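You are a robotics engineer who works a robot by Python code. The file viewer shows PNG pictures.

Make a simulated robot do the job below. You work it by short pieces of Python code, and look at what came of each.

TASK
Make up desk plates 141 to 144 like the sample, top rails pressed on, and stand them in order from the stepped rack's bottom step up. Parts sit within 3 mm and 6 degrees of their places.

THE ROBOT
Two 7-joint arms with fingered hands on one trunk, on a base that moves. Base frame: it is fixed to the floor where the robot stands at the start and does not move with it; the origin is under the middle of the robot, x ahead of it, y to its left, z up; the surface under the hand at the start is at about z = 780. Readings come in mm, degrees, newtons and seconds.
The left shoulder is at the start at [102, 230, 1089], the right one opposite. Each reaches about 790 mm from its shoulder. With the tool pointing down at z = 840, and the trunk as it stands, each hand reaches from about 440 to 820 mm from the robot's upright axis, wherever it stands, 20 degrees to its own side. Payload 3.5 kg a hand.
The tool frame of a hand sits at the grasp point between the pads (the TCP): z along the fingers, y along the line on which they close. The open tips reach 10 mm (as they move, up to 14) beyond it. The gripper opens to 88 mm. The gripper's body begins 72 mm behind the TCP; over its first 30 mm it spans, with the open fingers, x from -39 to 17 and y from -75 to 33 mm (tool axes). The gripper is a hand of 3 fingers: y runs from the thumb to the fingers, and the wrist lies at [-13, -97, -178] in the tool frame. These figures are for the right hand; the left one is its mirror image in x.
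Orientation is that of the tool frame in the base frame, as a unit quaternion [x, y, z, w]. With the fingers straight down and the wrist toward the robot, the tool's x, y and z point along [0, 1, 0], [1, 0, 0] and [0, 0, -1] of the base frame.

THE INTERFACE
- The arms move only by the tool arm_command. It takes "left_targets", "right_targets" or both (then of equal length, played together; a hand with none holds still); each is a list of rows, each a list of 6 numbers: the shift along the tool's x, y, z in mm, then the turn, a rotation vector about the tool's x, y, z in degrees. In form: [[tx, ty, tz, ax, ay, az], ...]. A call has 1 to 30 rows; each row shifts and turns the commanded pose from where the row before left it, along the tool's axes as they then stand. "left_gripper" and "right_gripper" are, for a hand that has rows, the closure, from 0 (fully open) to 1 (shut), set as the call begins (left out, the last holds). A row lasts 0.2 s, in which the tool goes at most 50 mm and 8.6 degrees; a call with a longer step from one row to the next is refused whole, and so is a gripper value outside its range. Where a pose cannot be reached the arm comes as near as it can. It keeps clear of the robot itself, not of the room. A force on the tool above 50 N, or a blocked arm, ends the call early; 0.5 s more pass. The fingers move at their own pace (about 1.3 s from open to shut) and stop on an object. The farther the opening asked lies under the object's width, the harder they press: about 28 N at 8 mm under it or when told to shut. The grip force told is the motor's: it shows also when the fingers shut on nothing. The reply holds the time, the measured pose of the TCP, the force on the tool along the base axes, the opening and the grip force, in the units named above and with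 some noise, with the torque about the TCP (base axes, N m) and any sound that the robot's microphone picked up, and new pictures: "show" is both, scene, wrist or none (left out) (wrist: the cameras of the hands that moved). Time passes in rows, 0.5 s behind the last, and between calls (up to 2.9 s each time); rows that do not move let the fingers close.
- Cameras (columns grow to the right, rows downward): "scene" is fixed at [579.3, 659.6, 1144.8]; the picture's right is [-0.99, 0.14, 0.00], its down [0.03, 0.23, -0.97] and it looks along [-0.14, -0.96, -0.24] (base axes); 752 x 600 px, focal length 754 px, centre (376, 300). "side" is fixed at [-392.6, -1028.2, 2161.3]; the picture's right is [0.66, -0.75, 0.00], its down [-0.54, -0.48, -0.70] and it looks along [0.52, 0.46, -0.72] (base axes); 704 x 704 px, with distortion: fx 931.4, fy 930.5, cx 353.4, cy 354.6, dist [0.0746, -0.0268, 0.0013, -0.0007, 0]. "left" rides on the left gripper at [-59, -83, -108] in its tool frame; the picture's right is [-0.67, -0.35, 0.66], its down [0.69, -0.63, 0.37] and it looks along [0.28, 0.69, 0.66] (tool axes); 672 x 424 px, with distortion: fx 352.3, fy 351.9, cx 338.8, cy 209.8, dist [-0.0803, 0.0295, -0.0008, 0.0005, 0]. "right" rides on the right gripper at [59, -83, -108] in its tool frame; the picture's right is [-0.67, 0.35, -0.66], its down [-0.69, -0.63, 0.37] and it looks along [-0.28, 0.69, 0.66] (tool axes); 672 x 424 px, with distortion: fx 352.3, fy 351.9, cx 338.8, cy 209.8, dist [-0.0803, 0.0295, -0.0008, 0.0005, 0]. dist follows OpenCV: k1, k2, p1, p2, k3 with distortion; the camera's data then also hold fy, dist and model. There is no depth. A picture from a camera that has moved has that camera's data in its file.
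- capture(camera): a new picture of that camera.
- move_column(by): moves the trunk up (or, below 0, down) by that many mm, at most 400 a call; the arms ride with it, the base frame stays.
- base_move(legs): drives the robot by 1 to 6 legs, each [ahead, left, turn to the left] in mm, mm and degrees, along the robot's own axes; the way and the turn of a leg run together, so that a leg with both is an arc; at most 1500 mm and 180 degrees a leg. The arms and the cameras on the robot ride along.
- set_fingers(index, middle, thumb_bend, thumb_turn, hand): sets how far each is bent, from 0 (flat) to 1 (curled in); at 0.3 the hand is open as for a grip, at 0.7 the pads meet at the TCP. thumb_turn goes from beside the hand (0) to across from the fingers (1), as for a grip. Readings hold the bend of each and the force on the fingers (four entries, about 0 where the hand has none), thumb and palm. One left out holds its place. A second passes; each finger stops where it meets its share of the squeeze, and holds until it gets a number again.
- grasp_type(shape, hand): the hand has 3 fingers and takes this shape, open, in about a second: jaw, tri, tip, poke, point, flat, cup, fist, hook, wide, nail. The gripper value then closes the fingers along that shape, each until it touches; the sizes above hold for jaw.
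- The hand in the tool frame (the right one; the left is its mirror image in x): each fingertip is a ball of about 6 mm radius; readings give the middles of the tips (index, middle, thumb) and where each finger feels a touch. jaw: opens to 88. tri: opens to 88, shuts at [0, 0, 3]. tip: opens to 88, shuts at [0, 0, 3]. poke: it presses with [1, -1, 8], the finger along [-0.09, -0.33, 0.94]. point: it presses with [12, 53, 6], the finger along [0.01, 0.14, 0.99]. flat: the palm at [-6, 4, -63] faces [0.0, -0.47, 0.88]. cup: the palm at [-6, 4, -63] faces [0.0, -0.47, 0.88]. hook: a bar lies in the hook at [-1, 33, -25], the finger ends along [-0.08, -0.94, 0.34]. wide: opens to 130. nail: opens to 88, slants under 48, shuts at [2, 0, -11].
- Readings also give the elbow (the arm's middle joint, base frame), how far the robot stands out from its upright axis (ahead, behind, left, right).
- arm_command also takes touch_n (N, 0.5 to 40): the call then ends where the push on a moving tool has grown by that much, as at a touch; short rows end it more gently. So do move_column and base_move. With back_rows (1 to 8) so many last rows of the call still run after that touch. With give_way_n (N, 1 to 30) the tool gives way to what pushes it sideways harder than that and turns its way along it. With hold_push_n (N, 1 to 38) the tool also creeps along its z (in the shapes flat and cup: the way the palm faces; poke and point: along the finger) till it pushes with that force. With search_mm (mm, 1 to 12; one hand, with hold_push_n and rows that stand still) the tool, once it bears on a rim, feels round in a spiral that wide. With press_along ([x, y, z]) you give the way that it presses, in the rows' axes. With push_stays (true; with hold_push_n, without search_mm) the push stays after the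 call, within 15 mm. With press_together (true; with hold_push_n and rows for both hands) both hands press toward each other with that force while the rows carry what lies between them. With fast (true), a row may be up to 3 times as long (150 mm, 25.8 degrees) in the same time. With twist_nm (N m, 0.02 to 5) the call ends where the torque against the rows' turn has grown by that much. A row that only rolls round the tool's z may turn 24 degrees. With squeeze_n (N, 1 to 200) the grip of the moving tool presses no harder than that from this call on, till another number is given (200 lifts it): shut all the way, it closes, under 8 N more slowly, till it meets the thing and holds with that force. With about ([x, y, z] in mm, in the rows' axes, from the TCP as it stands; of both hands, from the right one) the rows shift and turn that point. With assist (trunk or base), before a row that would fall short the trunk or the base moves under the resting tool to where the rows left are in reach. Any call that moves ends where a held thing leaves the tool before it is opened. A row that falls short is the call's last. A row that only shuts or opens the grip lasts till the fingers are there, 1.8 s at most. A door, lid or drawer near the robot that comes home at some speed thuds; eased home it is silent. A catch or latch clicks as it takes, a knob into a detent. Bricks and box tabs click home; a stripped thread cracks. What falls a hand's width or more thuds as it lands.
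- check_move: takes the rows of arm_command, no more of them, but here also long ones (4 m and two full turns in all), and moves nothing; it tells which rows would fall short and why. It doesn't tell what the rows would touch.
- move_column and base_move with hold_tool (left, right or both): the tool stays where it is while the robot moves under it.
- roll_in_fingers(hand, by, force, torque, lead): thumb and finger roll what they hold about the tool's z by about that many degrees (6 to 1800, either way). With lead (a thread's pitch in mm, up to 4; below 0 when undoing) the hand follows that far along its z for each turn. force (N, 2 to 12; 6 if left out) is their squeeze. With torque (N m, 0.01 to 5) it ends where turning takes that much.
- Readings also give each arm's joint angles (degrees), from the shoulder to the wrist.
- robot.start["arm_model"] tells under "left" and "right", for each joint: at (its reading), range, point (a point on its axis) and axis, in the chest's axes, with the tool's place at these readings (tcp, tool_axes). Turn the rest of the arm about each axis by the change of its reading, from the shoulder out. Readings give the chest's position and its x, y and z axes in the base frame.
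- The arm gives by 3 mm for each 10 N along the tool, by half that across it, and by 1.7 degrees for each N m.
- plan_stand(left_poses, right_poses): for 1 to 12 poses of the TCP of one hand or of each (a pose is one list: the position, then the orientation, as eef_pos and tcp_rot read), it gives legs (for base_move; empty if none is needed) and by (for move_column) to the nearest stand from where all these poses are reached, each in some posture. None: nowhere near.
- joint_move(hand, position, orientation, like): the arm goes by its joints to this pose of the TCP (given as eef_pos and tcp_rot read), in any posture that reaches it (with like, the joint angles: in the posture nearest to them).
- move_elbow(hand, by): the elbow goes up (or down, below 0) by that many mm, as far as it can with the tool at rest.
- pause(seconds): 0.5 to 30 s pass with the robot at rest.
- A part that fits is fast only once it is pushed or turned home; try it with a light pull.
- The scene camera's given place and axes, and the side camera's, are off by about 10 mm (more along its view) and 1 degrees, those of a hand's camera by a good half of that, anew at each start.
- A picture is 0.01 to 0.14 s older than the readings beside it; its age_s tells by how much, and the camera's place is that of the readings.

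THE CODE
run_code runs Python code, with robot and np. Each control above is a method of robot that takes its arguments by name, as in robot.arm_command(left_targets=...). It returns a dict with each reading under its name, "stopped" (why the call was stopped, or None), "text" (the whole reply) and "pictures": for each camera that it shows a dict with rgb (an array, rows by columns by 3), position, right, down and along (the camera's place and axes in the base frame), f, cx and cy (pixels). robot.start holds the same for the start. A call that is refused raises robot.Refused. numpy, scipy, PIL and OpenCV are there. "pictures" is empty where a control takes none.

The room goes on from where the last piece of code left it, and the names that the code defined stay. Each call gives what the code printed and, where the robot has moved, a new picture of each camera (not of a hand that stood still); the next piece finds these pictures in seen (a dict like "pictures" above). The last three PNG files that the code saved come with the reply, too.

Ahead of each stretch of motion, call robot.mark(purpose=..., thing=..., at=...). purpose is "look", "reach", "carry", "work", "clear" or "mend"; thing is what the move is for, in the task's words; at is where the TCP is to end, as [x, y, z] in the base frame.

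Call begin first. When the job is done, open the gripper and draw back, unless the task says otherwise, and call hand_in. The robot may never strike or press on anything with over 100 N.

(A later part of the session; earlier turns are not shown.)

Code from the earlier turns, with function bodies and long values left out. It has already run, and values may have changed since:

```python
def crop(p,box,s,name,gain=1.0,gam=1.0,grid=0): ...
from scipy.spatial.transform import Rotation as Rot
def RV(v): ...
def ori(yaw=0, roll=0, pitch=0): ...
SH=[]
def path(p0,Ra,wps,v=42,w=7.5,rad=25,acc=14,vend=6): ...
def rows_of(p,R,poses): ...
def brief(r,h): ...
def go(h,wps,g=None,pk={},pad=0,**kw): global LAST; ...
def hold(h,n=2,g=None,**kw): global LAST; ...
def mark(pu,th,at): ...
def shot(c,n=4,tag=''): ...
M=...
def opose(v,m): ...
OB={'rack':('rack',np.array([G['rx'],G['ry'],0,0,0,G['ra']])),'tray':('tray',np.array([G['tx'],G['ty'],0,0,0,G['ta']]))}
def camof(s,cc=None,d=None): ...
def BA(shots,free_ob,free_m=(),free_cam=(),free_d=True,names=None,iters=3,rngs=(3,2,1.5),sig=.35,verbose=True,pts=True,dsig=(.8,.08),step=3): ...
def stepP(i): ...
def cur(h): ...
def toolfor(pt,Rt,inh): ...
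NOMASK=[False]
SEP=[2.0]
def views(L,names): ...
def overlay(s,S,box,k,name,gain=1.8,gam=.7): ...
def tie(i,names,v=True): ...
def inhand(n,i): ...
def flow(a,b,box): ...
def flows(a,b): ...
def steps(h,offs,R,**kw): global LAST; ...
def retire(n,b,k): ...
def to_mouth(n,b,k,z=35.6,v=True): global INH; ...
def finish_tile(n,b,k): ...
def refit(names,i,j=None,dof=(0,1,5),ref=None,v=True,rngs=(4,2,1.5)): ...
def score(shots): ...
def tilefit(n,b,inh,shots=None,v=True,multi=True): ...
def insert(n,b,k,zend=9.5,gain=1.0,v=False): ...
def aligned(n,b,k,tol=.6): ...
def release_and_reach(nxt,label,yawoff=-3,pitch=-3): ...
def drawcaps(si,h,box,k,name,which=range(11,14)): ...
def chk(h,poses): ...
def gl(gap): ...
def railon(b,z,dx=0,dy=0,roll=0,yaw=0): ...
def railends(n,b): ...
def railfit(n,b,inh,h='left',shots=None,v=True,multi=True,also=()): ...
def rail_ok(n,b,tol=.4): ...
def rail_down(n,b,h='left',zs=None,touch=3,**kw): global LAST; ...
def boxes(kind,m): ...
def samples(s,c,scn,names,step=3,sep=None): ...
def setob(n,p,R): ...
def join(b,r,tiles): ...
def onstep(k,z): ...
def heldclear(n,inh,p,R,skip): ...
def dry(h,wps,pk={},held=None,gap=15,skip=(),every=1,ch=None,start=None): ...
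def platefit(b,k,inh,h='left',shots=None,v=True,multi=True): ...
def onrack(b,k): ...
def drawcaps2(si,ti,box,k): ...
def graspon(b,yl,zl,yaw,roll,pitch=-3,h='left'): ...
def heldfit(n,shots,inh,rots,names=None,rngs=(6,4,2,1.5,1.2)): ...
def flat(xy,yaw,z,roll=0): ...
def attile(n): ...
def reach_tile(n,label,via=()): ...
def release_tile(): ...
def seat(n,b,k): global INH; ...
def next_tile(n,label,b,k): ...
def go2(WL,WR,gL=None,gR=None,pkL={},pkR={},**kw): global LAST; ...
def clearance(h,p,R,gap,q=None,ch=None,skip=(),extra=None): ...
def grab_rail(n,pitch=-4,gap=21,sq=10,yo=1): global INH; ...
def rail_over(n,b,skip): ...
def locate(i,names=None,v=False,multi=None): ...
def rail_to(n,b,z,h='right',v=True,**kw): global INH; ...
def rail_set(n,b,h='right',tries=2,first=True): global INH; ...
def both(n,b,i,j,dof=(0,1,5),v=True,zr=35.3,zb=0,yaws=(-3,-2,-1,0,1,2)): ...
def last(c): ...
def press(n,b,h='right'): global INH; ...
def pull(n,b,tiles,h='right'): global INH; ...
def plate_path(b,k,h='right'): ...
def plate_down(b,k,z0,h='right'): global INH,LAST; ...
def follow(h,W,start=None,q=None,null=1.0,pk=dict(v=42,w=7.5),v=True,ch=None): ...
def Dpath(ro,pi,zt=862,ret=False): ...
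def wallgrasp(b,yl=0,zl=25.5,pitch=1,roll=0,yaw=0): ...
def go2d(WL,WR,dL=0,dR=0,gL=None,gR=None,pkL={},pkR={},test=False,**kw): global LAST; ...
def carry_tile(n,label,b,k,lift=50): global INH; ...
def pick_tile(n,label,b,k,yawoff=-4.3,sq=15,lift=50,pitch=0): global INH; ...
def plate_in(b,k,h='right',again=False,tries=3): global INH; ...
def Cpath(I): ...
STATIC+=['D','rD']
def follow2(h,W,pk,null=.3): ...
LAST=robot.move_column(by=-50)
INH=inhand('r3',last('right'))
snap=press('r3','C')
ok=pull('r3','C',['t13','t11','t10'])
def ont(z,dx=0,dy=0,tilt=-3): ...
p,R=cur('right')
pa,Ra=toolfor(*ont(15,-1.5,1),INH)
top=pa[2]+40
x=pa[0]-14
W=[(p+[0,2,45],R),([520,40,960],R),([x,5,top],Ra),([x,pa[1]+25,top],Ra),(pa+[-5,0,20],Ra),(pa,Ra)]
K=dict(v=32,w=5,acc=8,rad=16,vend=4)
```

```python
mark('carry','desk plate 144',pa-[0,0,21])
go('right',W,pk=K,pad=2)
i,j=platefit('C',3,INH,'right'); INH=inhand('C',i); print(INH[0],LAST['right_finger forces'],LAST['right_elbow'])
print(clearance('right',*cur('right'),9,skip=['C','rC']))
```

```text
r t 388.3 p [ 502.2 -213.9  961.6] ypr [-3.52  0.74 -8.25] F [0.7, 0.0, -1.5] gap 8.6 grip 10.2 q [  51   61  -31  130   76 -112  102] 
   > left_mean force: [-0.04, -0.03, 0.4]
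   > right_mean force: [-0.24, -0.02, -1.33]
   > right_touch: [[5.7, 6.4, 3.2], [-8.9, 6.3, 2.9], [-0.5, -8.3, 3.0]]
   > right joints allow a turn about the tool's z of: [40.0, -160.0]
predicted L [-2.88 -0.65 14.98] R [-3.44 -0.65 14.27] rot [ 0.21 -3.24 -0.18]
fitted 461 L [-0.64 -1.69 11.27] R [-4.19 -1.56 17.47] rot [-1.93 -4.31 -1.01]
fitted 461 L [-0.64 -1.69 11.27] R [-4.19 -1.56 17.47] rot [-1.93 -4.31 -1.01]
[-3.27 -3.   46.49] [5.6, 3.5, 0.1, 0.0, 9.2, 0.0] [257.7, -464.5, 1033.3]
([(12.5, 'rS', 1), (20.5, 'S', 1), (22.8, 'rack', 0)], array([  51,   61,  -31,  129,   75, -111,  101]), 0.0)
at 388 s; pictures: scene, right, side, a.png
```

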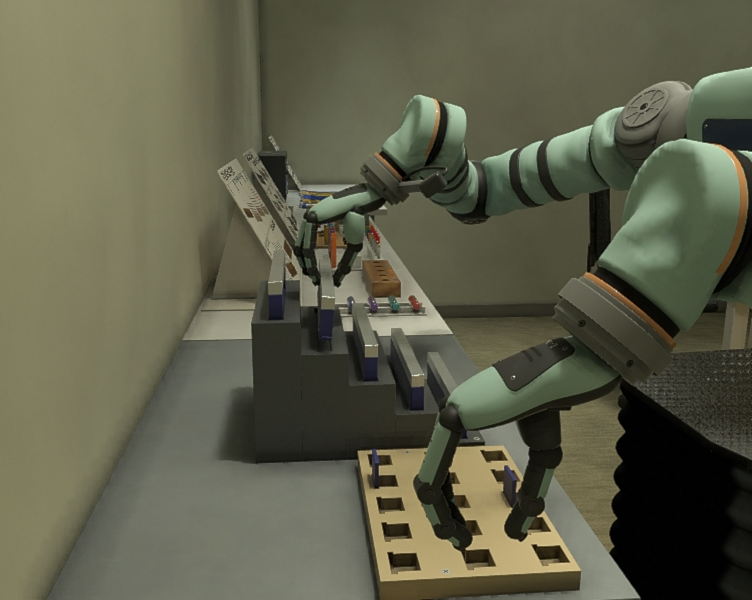

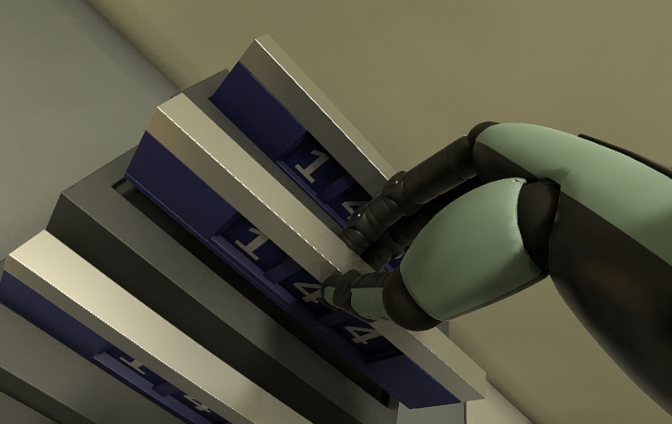

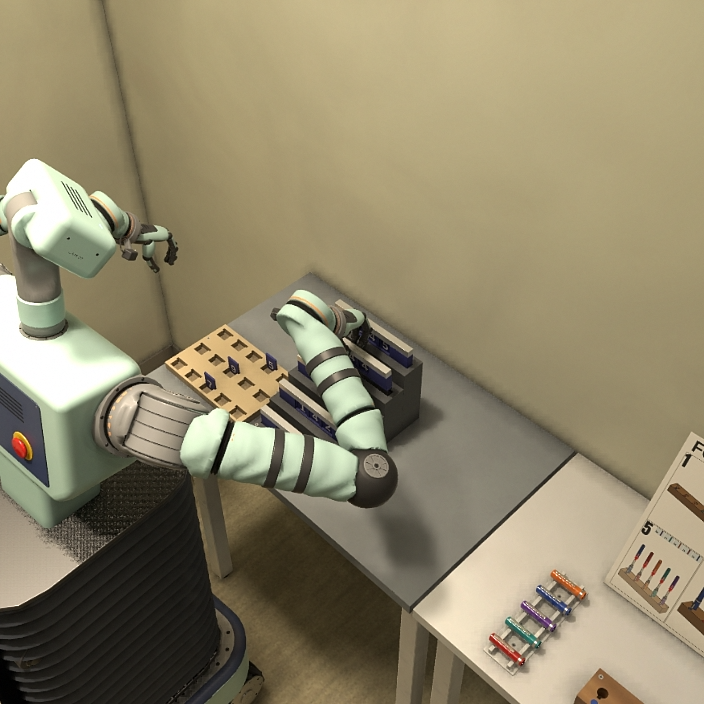

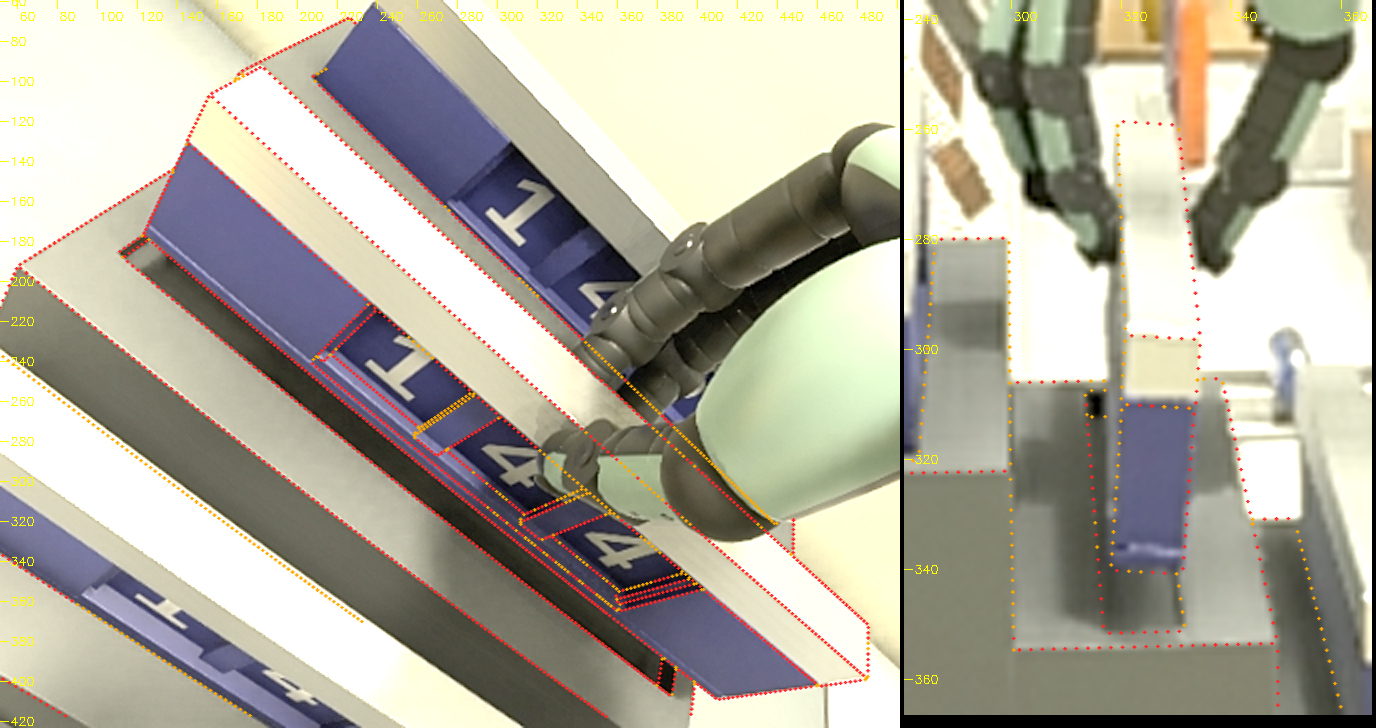

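```python
def err3():
    p,R=onstep(3,0); pt,Rt=opose(OB['C'][1],M); return (pt-p)@R,Rot.from_matrix(R.T@Rt).as_rotvec(degrees=True)
W=[toolfor(*ont(7.5),INH),toolfor(*ont(3.0),INH)]; good=False
for t in range(3):
    go('right',W,pk=dict(v=4,w=1.5,vend=2,rad=.5))
    i,j=platefit('C',3,INH,'right',v=False); INH=inhand('C',i); d,a=err3()
    if abs(d[0])+1.64*abs(a[2])<1.6 and abs(d[1])<1.1 and abs(a[0])<.7: good=True; break
    W=[toolfor(*ont(2.6),INH)]
print(good, clearance('right',*toolfor(*ont(-6),INH),9,skip=['C','rC'])[0])
if good:
    p,R=cur('right'); rows=rows_of(p,R,[toolfor(*ont(min(z,d[2])),INH) for z in (1.6,.2,-1.1,-2.4,-3.7,-4.9,-5.9,-6.8,-7.6,-8.3)])
    LAST=robot.arm_command(right_targets=rows,touch_n=3.0); brief(LAST,'right')
i,j=platefit('C',3,INH,'right'); INH=inhand('C',i)
```

```text
r t 389.4 p [ 505.9 -214.1  949.4] ypr [-2.52  2.67 -6.84] F [0.2, -0.4, -1.4] gap 8.6 grip 9.8 q [  49   61  -30  128   74 -107   98] 
   > right_touch: [[4.6, 6.3, 3.1], [-8.7, 6.3, 3.1], [0.0, -7.9, 2.8]]
   > right joints allow a turn about the tool's z of: [40.0, -150.0]
predicted L [ 0.11 -0.43  3.08] R [ 0.02 -0.43  3.27] rot [-0.06 -2.65 -0.03]
fitted 469 L [ 0.21 -0.54  2.93] R [ 0.01 -0.54  3.53] rot [-0.19 -2.76 -0.06]
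fitted 469 L [ 0.21 -0.54  2.93] R [ 0.01 -0.54  3.53] rot [-0.19 -2.76 -0.06]
True [(2.5, 'rack', 0), (4.4, 'rS', 5), (8.0, 'S', 5)]
r t 391.7 p [ 504.8 -212.5  940.7] ypr [-2.52  2.67 -6.84] F [0.3, -0.4, -0.8] gap 8.1 grip 10.0 q [  48   60  -30  128   72 -106   97] STOP:stopped in row 9 (right hand): the force on the tool changed by as much as was asked; the commanded pose now lies on the row's line, as far along as the tool got
   > right_touch: [[4.4, 6.5, 2.5], [-10.6, 5.3, 2.9], [-0.7, -8.8, 2.5]]
   > right joints allow a turn about the tool's z of: [40.0, -160.0]
   > stopped in row 9 (right hand): the force on the tool changed by as much as was asked; the commanded pose now lies on the row's line, as far along as the tool got
predicted L [-0.33  0.42 -6.06] R [-0.64  0.42 -5.26] rot [-0.25 -2.9  -0.09]
fitted 358 L [ 0.64  0.18 -5.61] R [ 1.21  0.18 -4.98] rot [-0.18 -4.48  0.18]
fitted 358 L [ 0.64  0.18 -5.61] R [ 1.21  0.18 -4.99] rot [-0.18 -4.48  0.18]
at 392 s; pictures: scene, right, side, a.png
```

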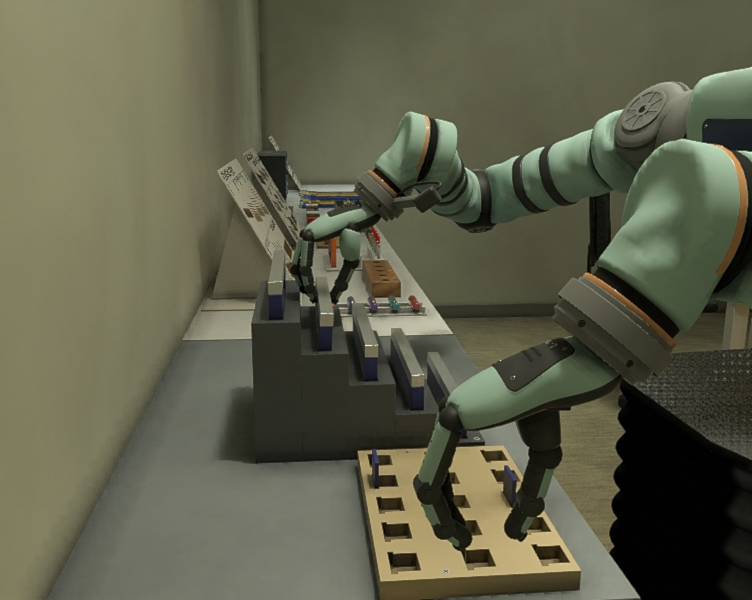

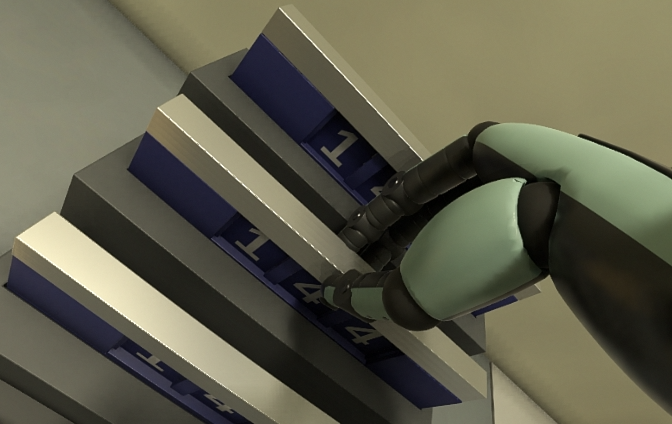

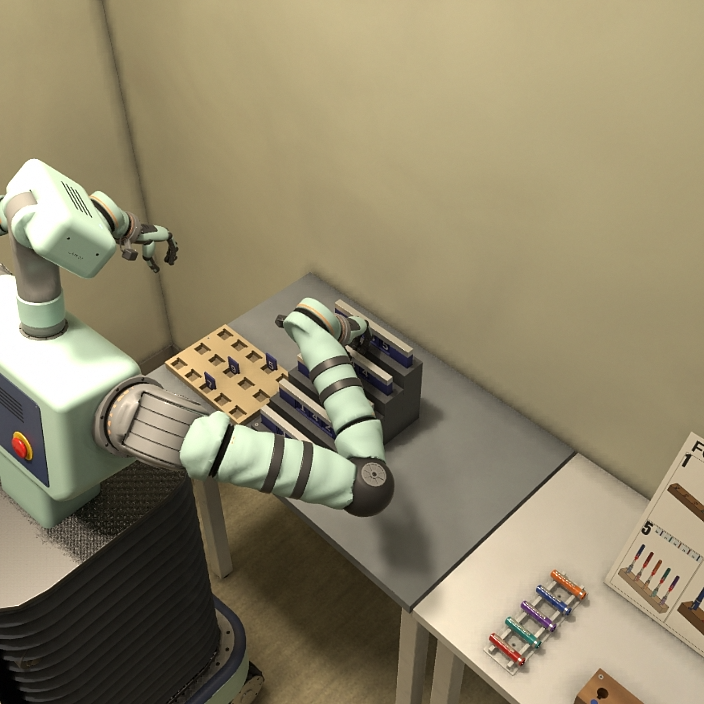

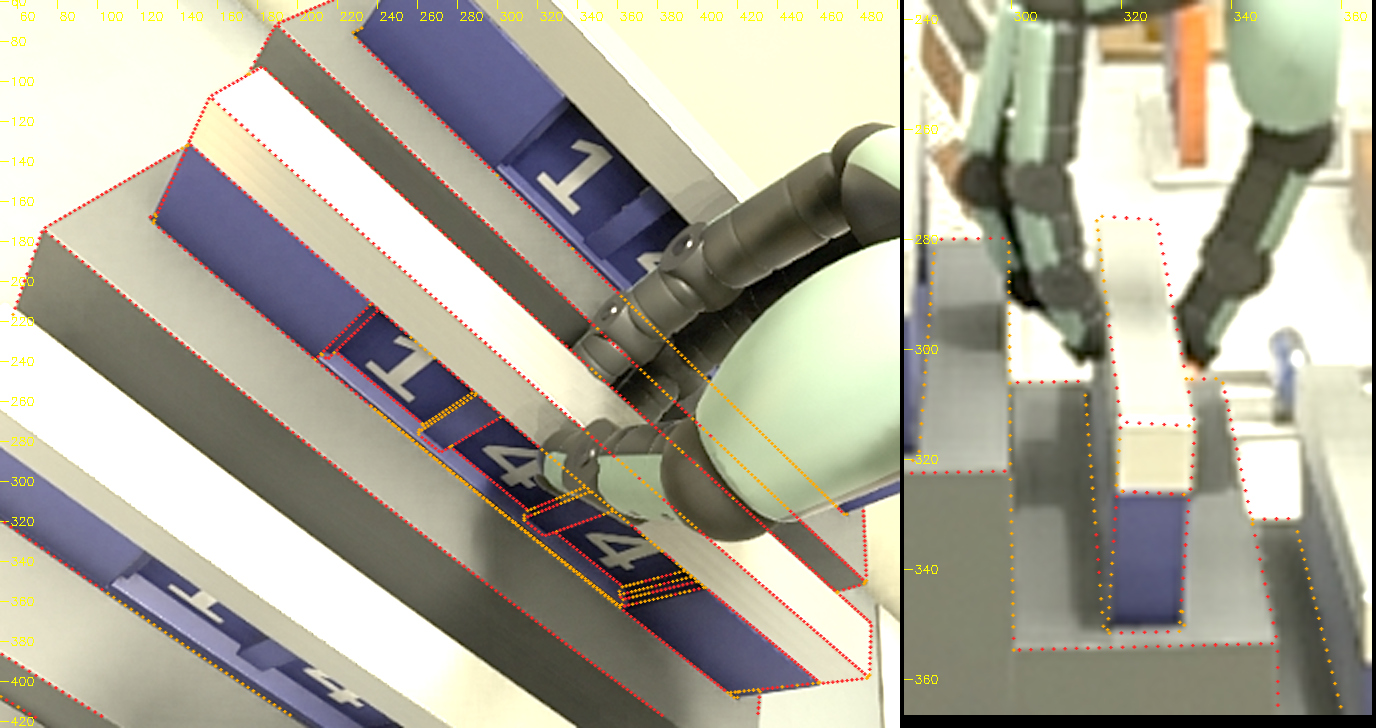

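```python
p,R=cur('right'); pf=np.array([415,-300,1015.]); Rf=ori(0,0,-12)
Wf=[(p+[-6,0,52],R),([455,-240,1010],Rf),(pf,Rf)]
print(chk('right',[(p+[0,0,22],R)]+Wf), clearance('right',p,R,20.5,skip=['C','rC'])[0])
mark('clear','desk plate 144',pf)
hold('right',1,g=gl(20.5))
go('right',[(p+[0,0,12],R),(p+[-1,0,24],R)],pk=dict(v=12,acc=5,vend=12,rad=2))
STATIC+=['C','rC']
i=shot('right'); j=shot('scene'); locate(i,[n for n in STATIC if n not in('C','rC')]); tie(j,['rack'],False)
out=[]
for t in (0,-2,-4):
    setob('C',*ont(-5.8,0,0,t)); BA([i,j],{'C':[0,1,2,3,4,5]},free_d=False,names=['C','rC'],pts=False,rngs=(4,2,1.5,1.2),iters=4,step=2.5,verbose=False); out.append((score([i,j]),OB['C'][1].copy()))
out.sort(key=lambda x:-x[0]); OB['C'][1][:]=out[0][1]; onrack('C',3)
u,w=camof(SH[j]).proj(stepP(3)).astype(int)
views([(i,(52,30,560,424),1.8),(j,(u-60,w-95,u+30,w+30),5.5)],['C','rC','rack','S','rS'])
```

```text
every row is in reach [(2.1, 'rS', 5), (2.1, 'rack', 4), (6.8, 'S', 5)]
r t 393.2 p [ 505.  -212.9  940.5] ypr [-2.52  2.67 -6.84] F [-0.5, 0.4, 0.3] gap 20.6 grip 0.1 q [  47   60  -30  128   72 -106   97] 
   > left_mean force: [-0.21, -0.21, 0.01]
   > right_mean force: [0.01, 0.19, 0.26]
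   > right joints allow a turn about the tool's z of: [40.0, -160.0]
r t 394.2 p [ 501.5 -213.2  963.1] ypr [-2.35  2.66 -7.  ] F [0.5, -0.7, -0.4] gap 20.9 grip 0.1 q [  51   62  -30  129   78 -109   99] 
   > right joints allow a turn about the tool's z of: [40.0, -150.0]
C on step 3 [ 0.82 -0.17 -5.33] [-0.82 -2.19 -0.35]
at 394 s; pictures: scene, right, side, a.png
```

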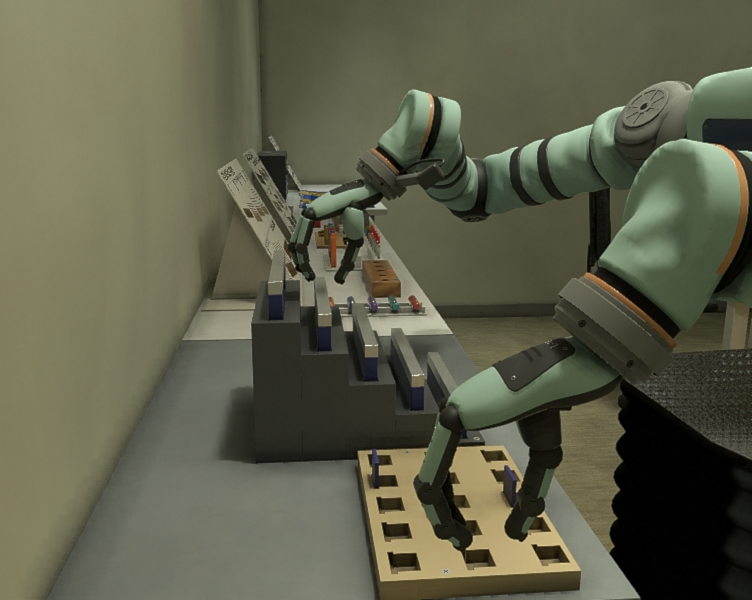

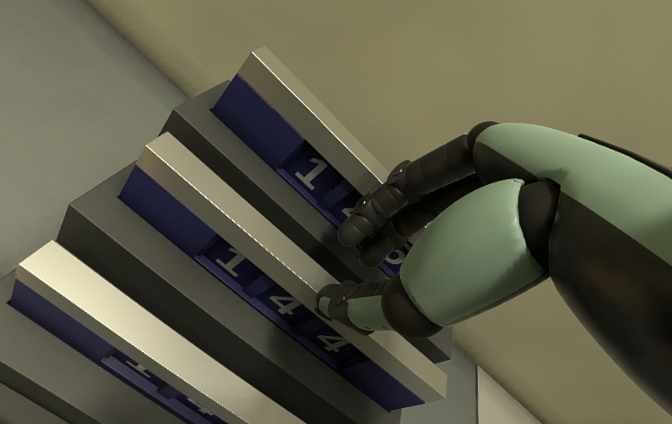

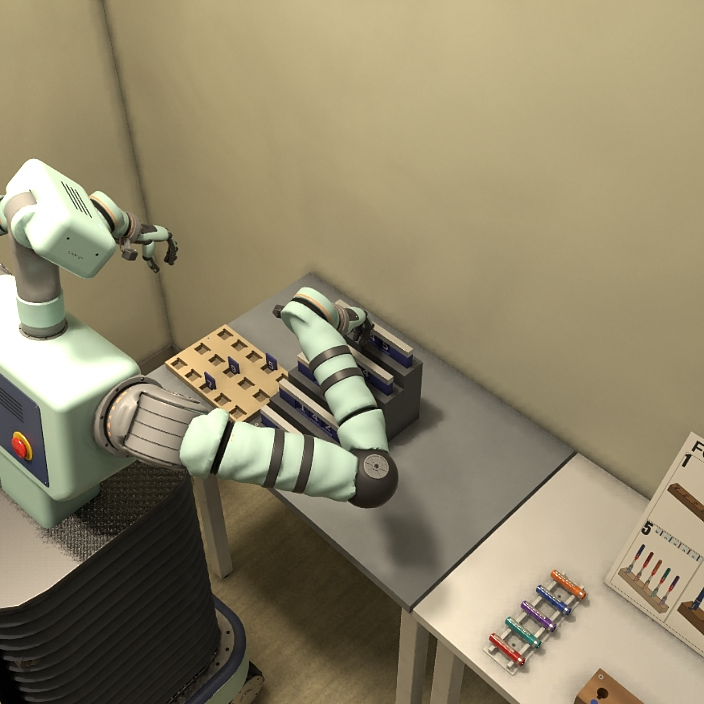

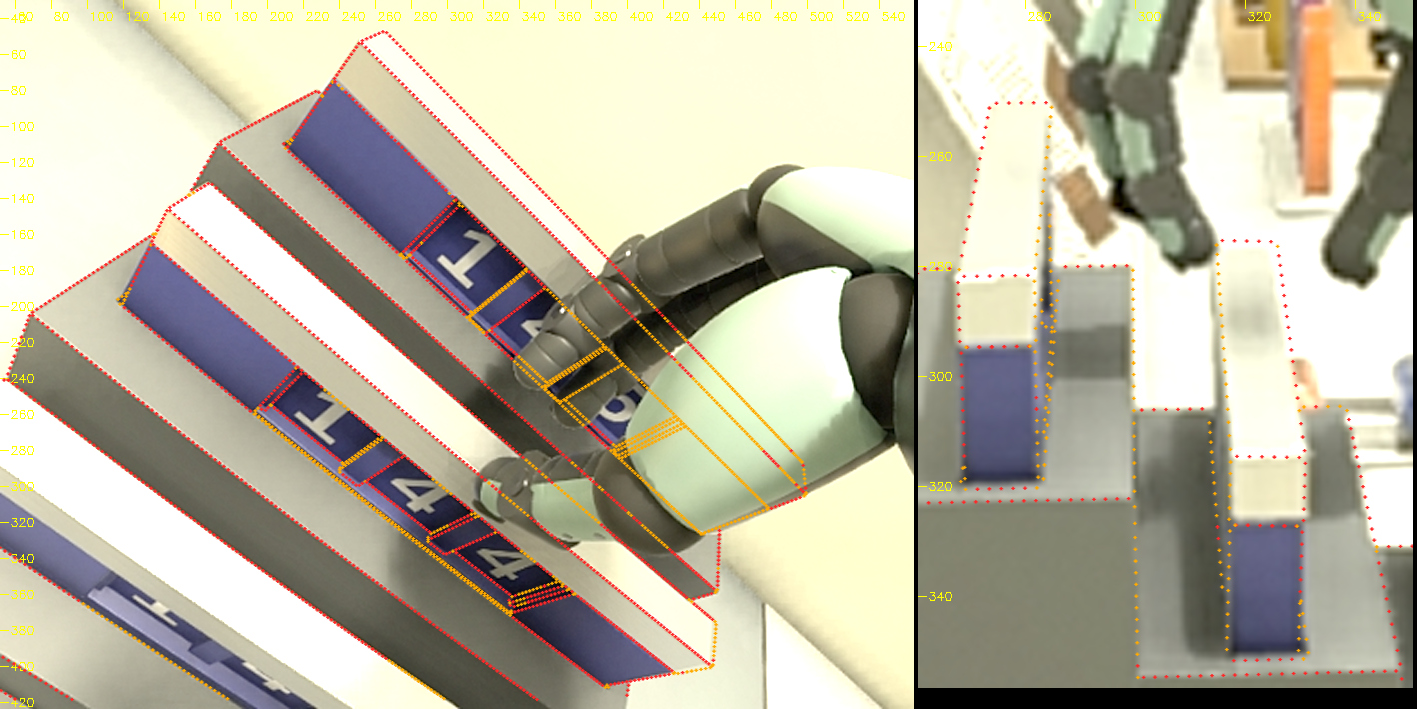

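```python
p,R=cur('right'); Wf=[(p+[-8,0,30],R),([455,-240,1012],Rf),(pf,Rf)]
KF=dict(v=34,w=5,acc=12,rad=16,vend=5)
P_=path(p,R,Wf,**KF); rows=rows_of(p,R,P_); print(len(rows),[a.round().tolist() for a,b in P_])
LAST=robot.arm_command(right_targets=rows[:2])
LAST=robot.arm_command(right_targets=rows[2:]+[[0.]*6]*2,left_targets=[[0.]*6]*(len(rows)),right_gripper=0.0,left_gripper=0.0); brief(LAST,'right'); brief(LAST,'left')
i=shot('right'); j=shot('scene'); k=shot('side')
locate(i,['rack','tray'],v=True)
views([(i,(0,0,672,424),2)],STATIC+['S','rS'])
```

```text
7 [[499.0, -212.0, 976.0], [489.0, -216.0, 995.0], [465.0, -233.0, 1008.0], [443.0, -258.0, 1013.0], [427.0, -282.0, 1014.0], [418.0, -296.0, 1015.0], [415.0, -300.0, 1015.0]]
r t 396.7 p [ 416.1 -300.8 1015.5] ypr [ -0.39   0.12 -11.61] F [0.4, -0.2, -0.1] gap 82.2 grip 0.0 q [ 14  88  10 144  84 -89  87] 
   > left_mean force: [0.03, 0.34, -0.09]
   > right_mean force: [-0.34, -0.24, -0.23]
   > left joints allow a turn about the tool's z of: [150.0, -50.0]
   > right joints allow a turn about the tool's z of: [0.0, -120.0]
l t 396.7 p [452.2 266.6 915.2] ypr [-2.6  -0.1  -2.76] F [0.0, 0.5, -0.4] gap 82.0 grip 0.1 q [ 34  75 -25 134  73 -91  86] 
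   > left_mean force: [0.03, 0.34, -0.09]
   > right_mean force: [-0.34, -0.24, -0.23]
   > left joints allow a turn about the tool's z of: [150.0, -50.0]
   > right joints allow a turn about the tool's z of: [0.0, -120.0]
locate 264 [522, 522, 522, 522, 522] [-1.    0.51 -0.41  0.04 -0.07  0.01]
at 397 s; pictures: scene, right, left, side, a.png
```

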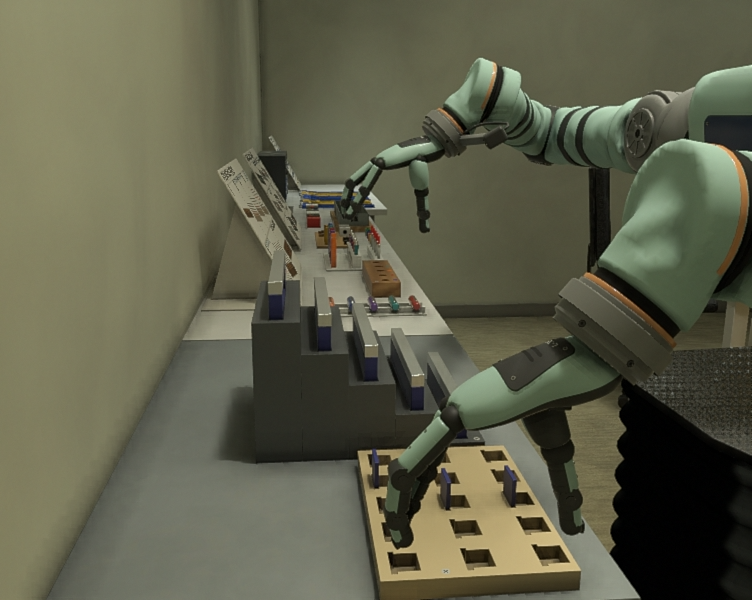

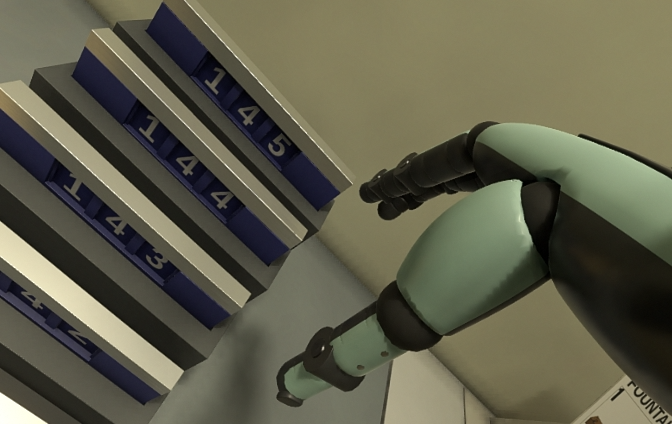

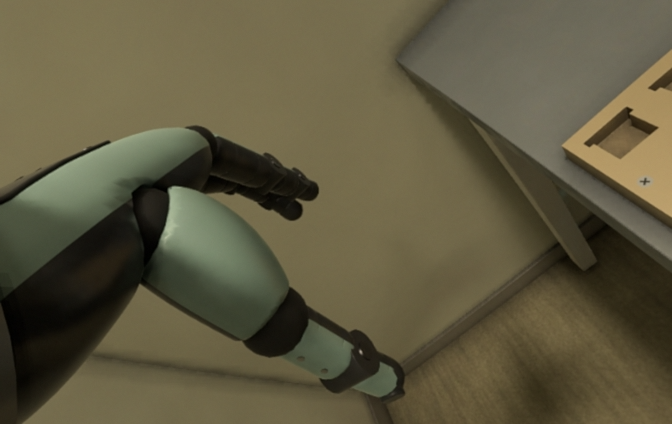

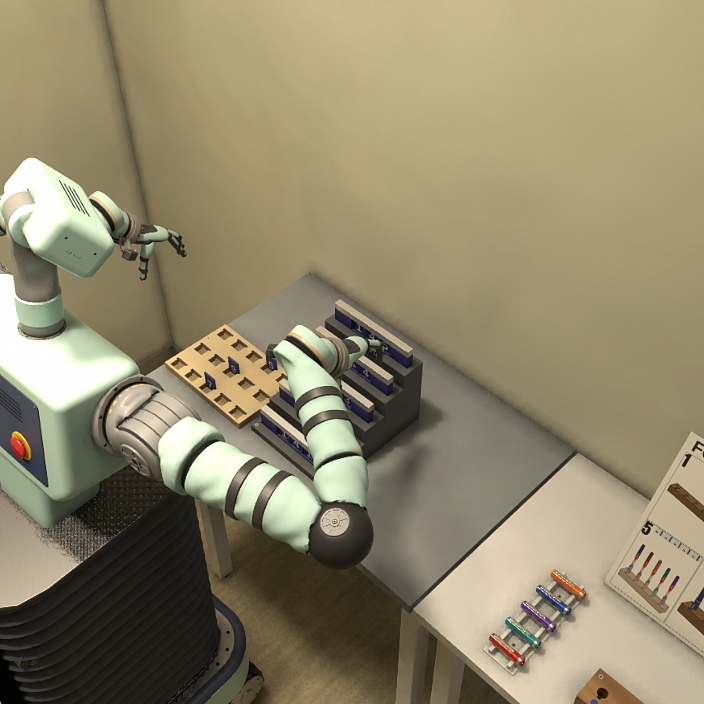

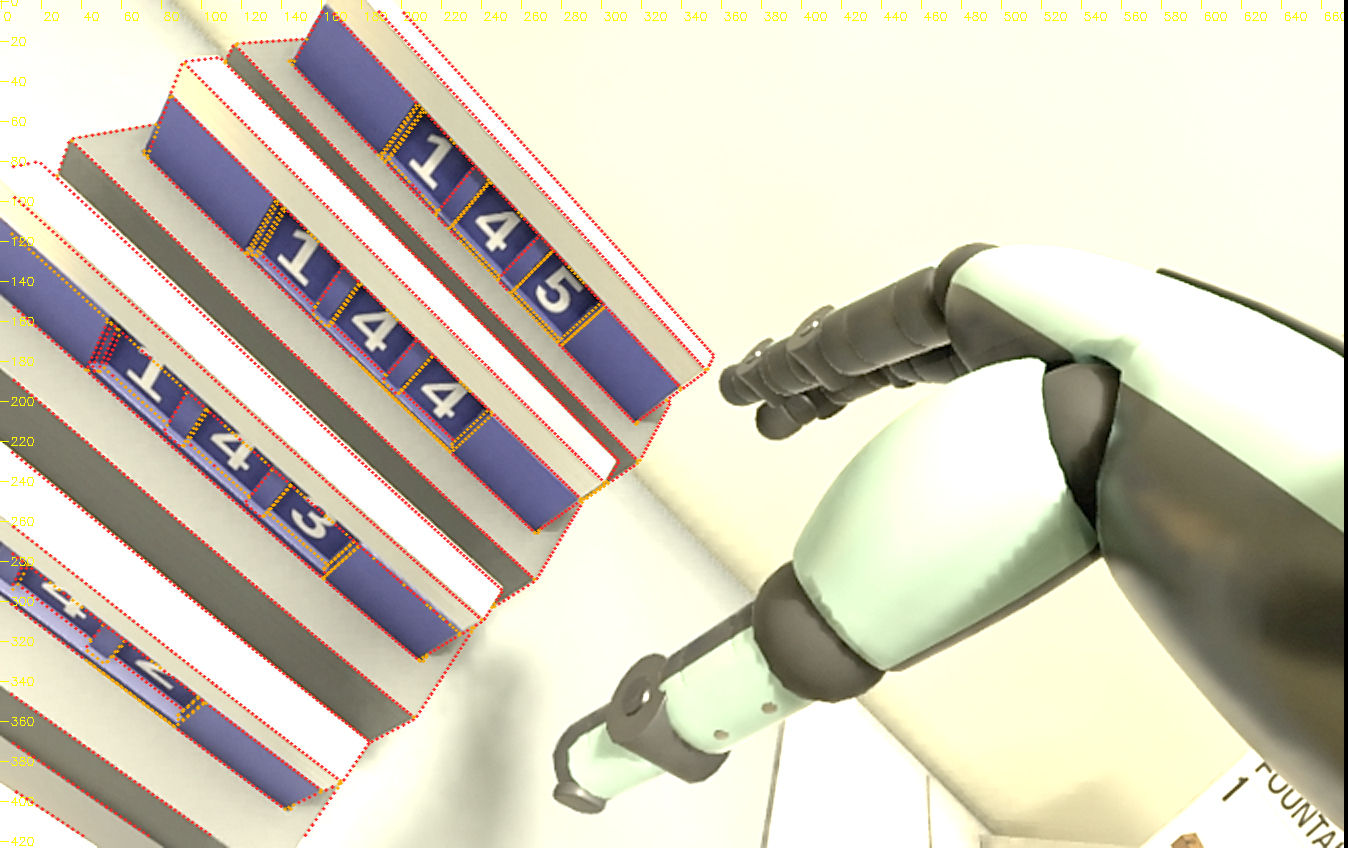

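```python
tie(j,['rack'],False); SEP[0]=2.0; NOMASK[0]=False
def ends(b,k):
    p,R=onstep(k,0); pt,Rt=opose(OB[b][1],M)
    return 'L %s R %s rot %s'%((pt+Rt@[0,94,0]-p)@R-[0,94,0],(pt+Rt@[0,-94,0]-p)@R+[0,94,0],Rot.from_matrix(R.T@Rt).as_rotvec(degrees=True))
print(OB['rS'],OB['rC'],OB['rC'][1] is OB['C'][1], OB['rD'][1] is OB['D'][1], OB['rS'][1] is OB['S'][1])
for b in 'ABCD': OB['r'+b]=(OB['r'+b][0],OB[b][1])
OB['rS']=(OB['rS'][0],OB['S'][1])
for b,kk in (('S',4),('C',3),('D',2),('B',1)):
    for st_ in ((0,0),(-1,-2)):
        po,Ro=onstep(kk,-5.8); setob(b,po,Ro@RV([st_[0],st_[1],0])); OB['r'+b]=(OB['r'+b][0],OB[b][1])
        BA([i,j],{b:[0,1,2,3,4,5]},free_d=False,names=[b,'r'+b],pts=False,rngs=(4,2,1.5,1.2),iters=4,step=2,verbose=False)
        print(b,round(score([i,j])),ends(b,kk))
a=crop(SH[j],(255,235,485,450),5,'b.png',1.5,.8)
crop(SH[i],(180,150,380,350),5,'c.png',1.8,.75);
```

```text
('railtop', array([ 558.01, -217.81,  150.14,    0.  ,    0.  ,   -3.12])) ('railtop', array([ 508.8 , -214.88,  115.59,   -0.81,   -2.19,   -3.45])) True True True
S 359 L [ 0.65  0.15 -5.99] R [ 1.2   0.15 -6.16] rot [ 0.05 -1.4   0.17]
S 359 L [ 0.66  0.15 -5.99] R [ 1.21  0.15 -6.17] rot [ 0.06 -1.41  0.17]
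C 423 L [ 1.8   0.89 -5.85] R [ 2.99  0.89 -6.19] rot [ 0.11 -3.22  0.36]
C 423 L [ 1.8   0.89 -5.85] R [ 2.99  0.9  -6.19] rot [ 0.11 -3.22  0.36]
D 495 L [ 1.51  0.99 -5.76] R [ 2.41  0.99 -6.31] rot [ 0.17 -1.72  0.27]
D 493 L [ 1.49  0.98 -5.77] R [ 2.37  0.98 -6.3 ] rot [ 0.17 -1.68  0.27]
B 338 L [-0.05  0.15 -5.83] R [ 0.41  0.16 -6.04] rot [ 0.06 -0.41  0.14]
B 338 L [-0.05  0.15 -5.83] R [ 0.41  0.16 -6.04] rot [ 0.06 -0.41  0.14]
at 397 s; pictures: b.png, c.png
```

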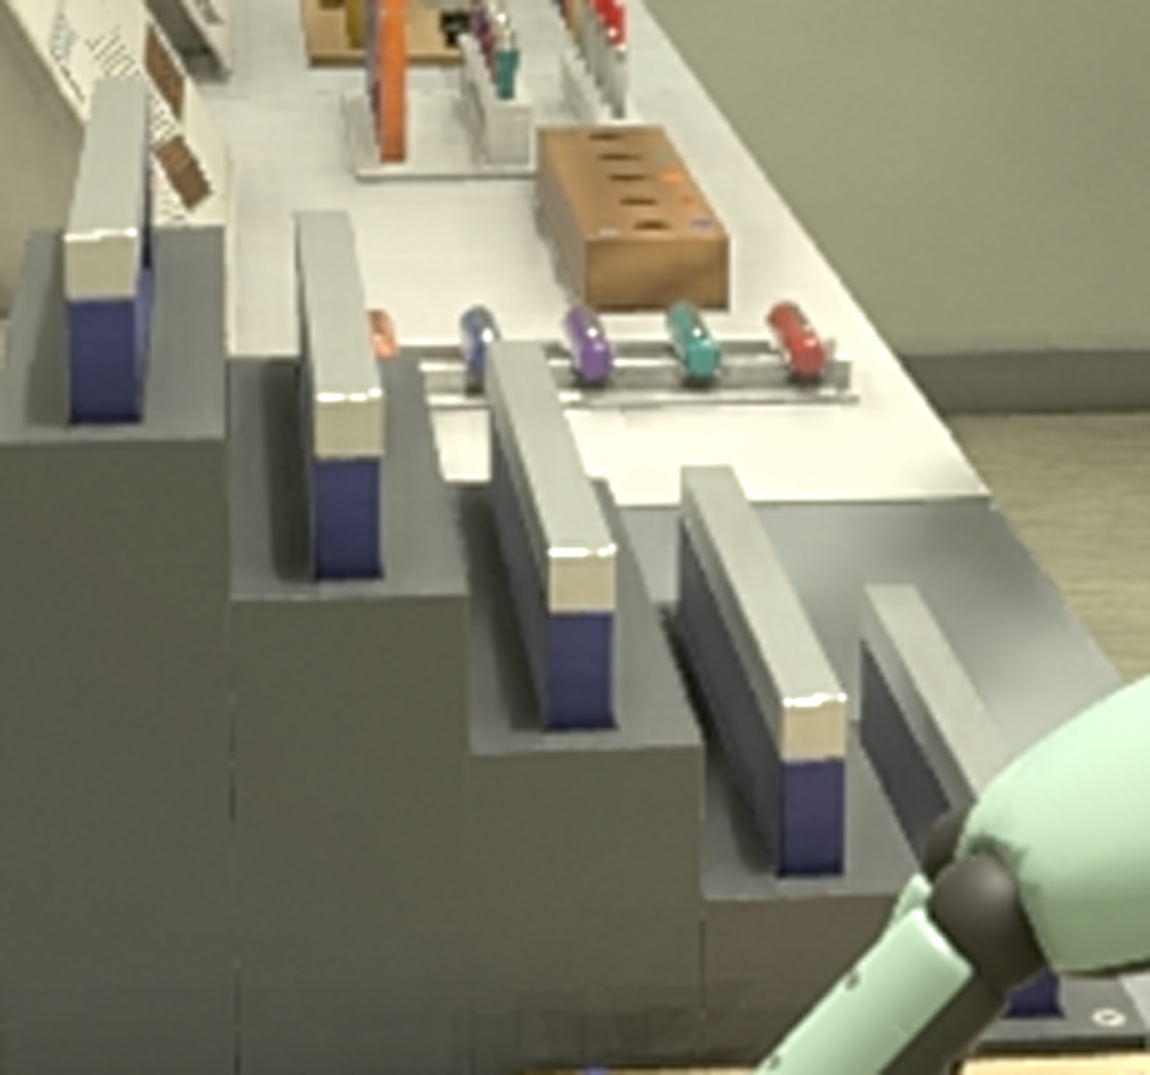

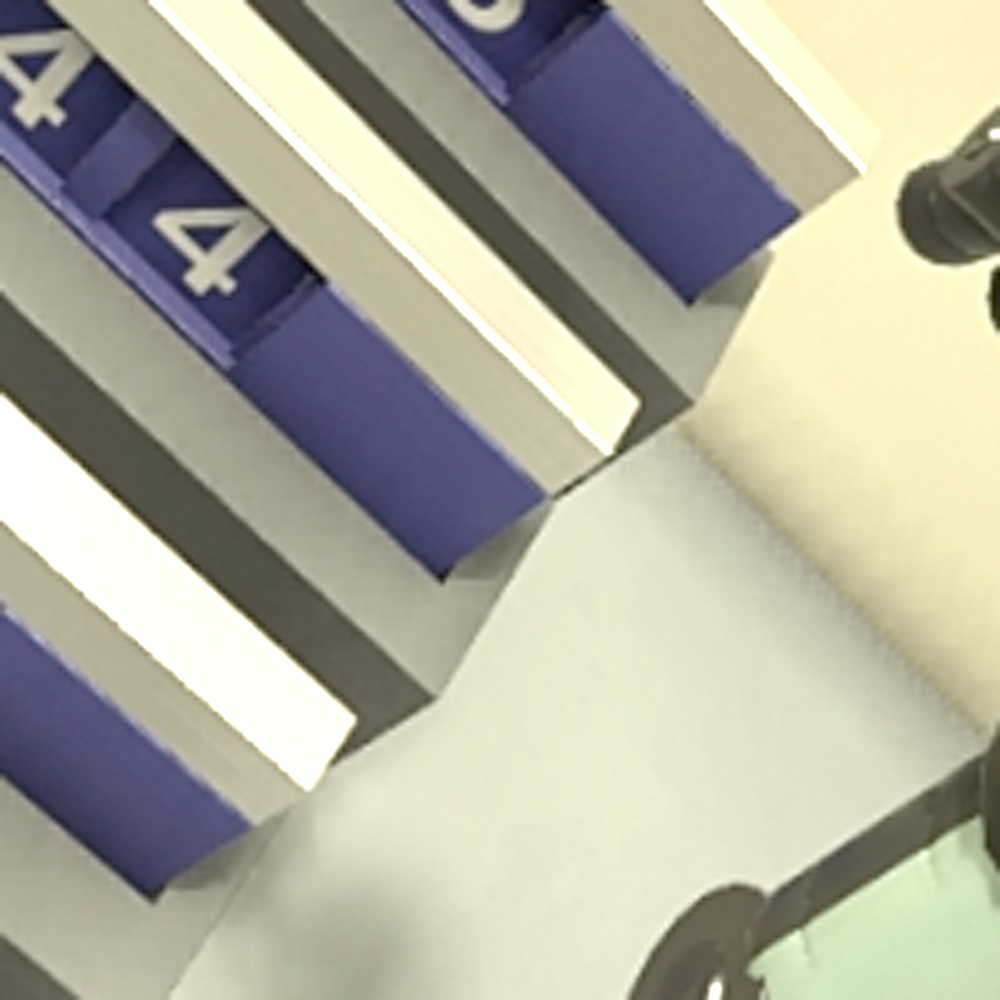

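Request:
hand_in()

```text
Handed in.
```

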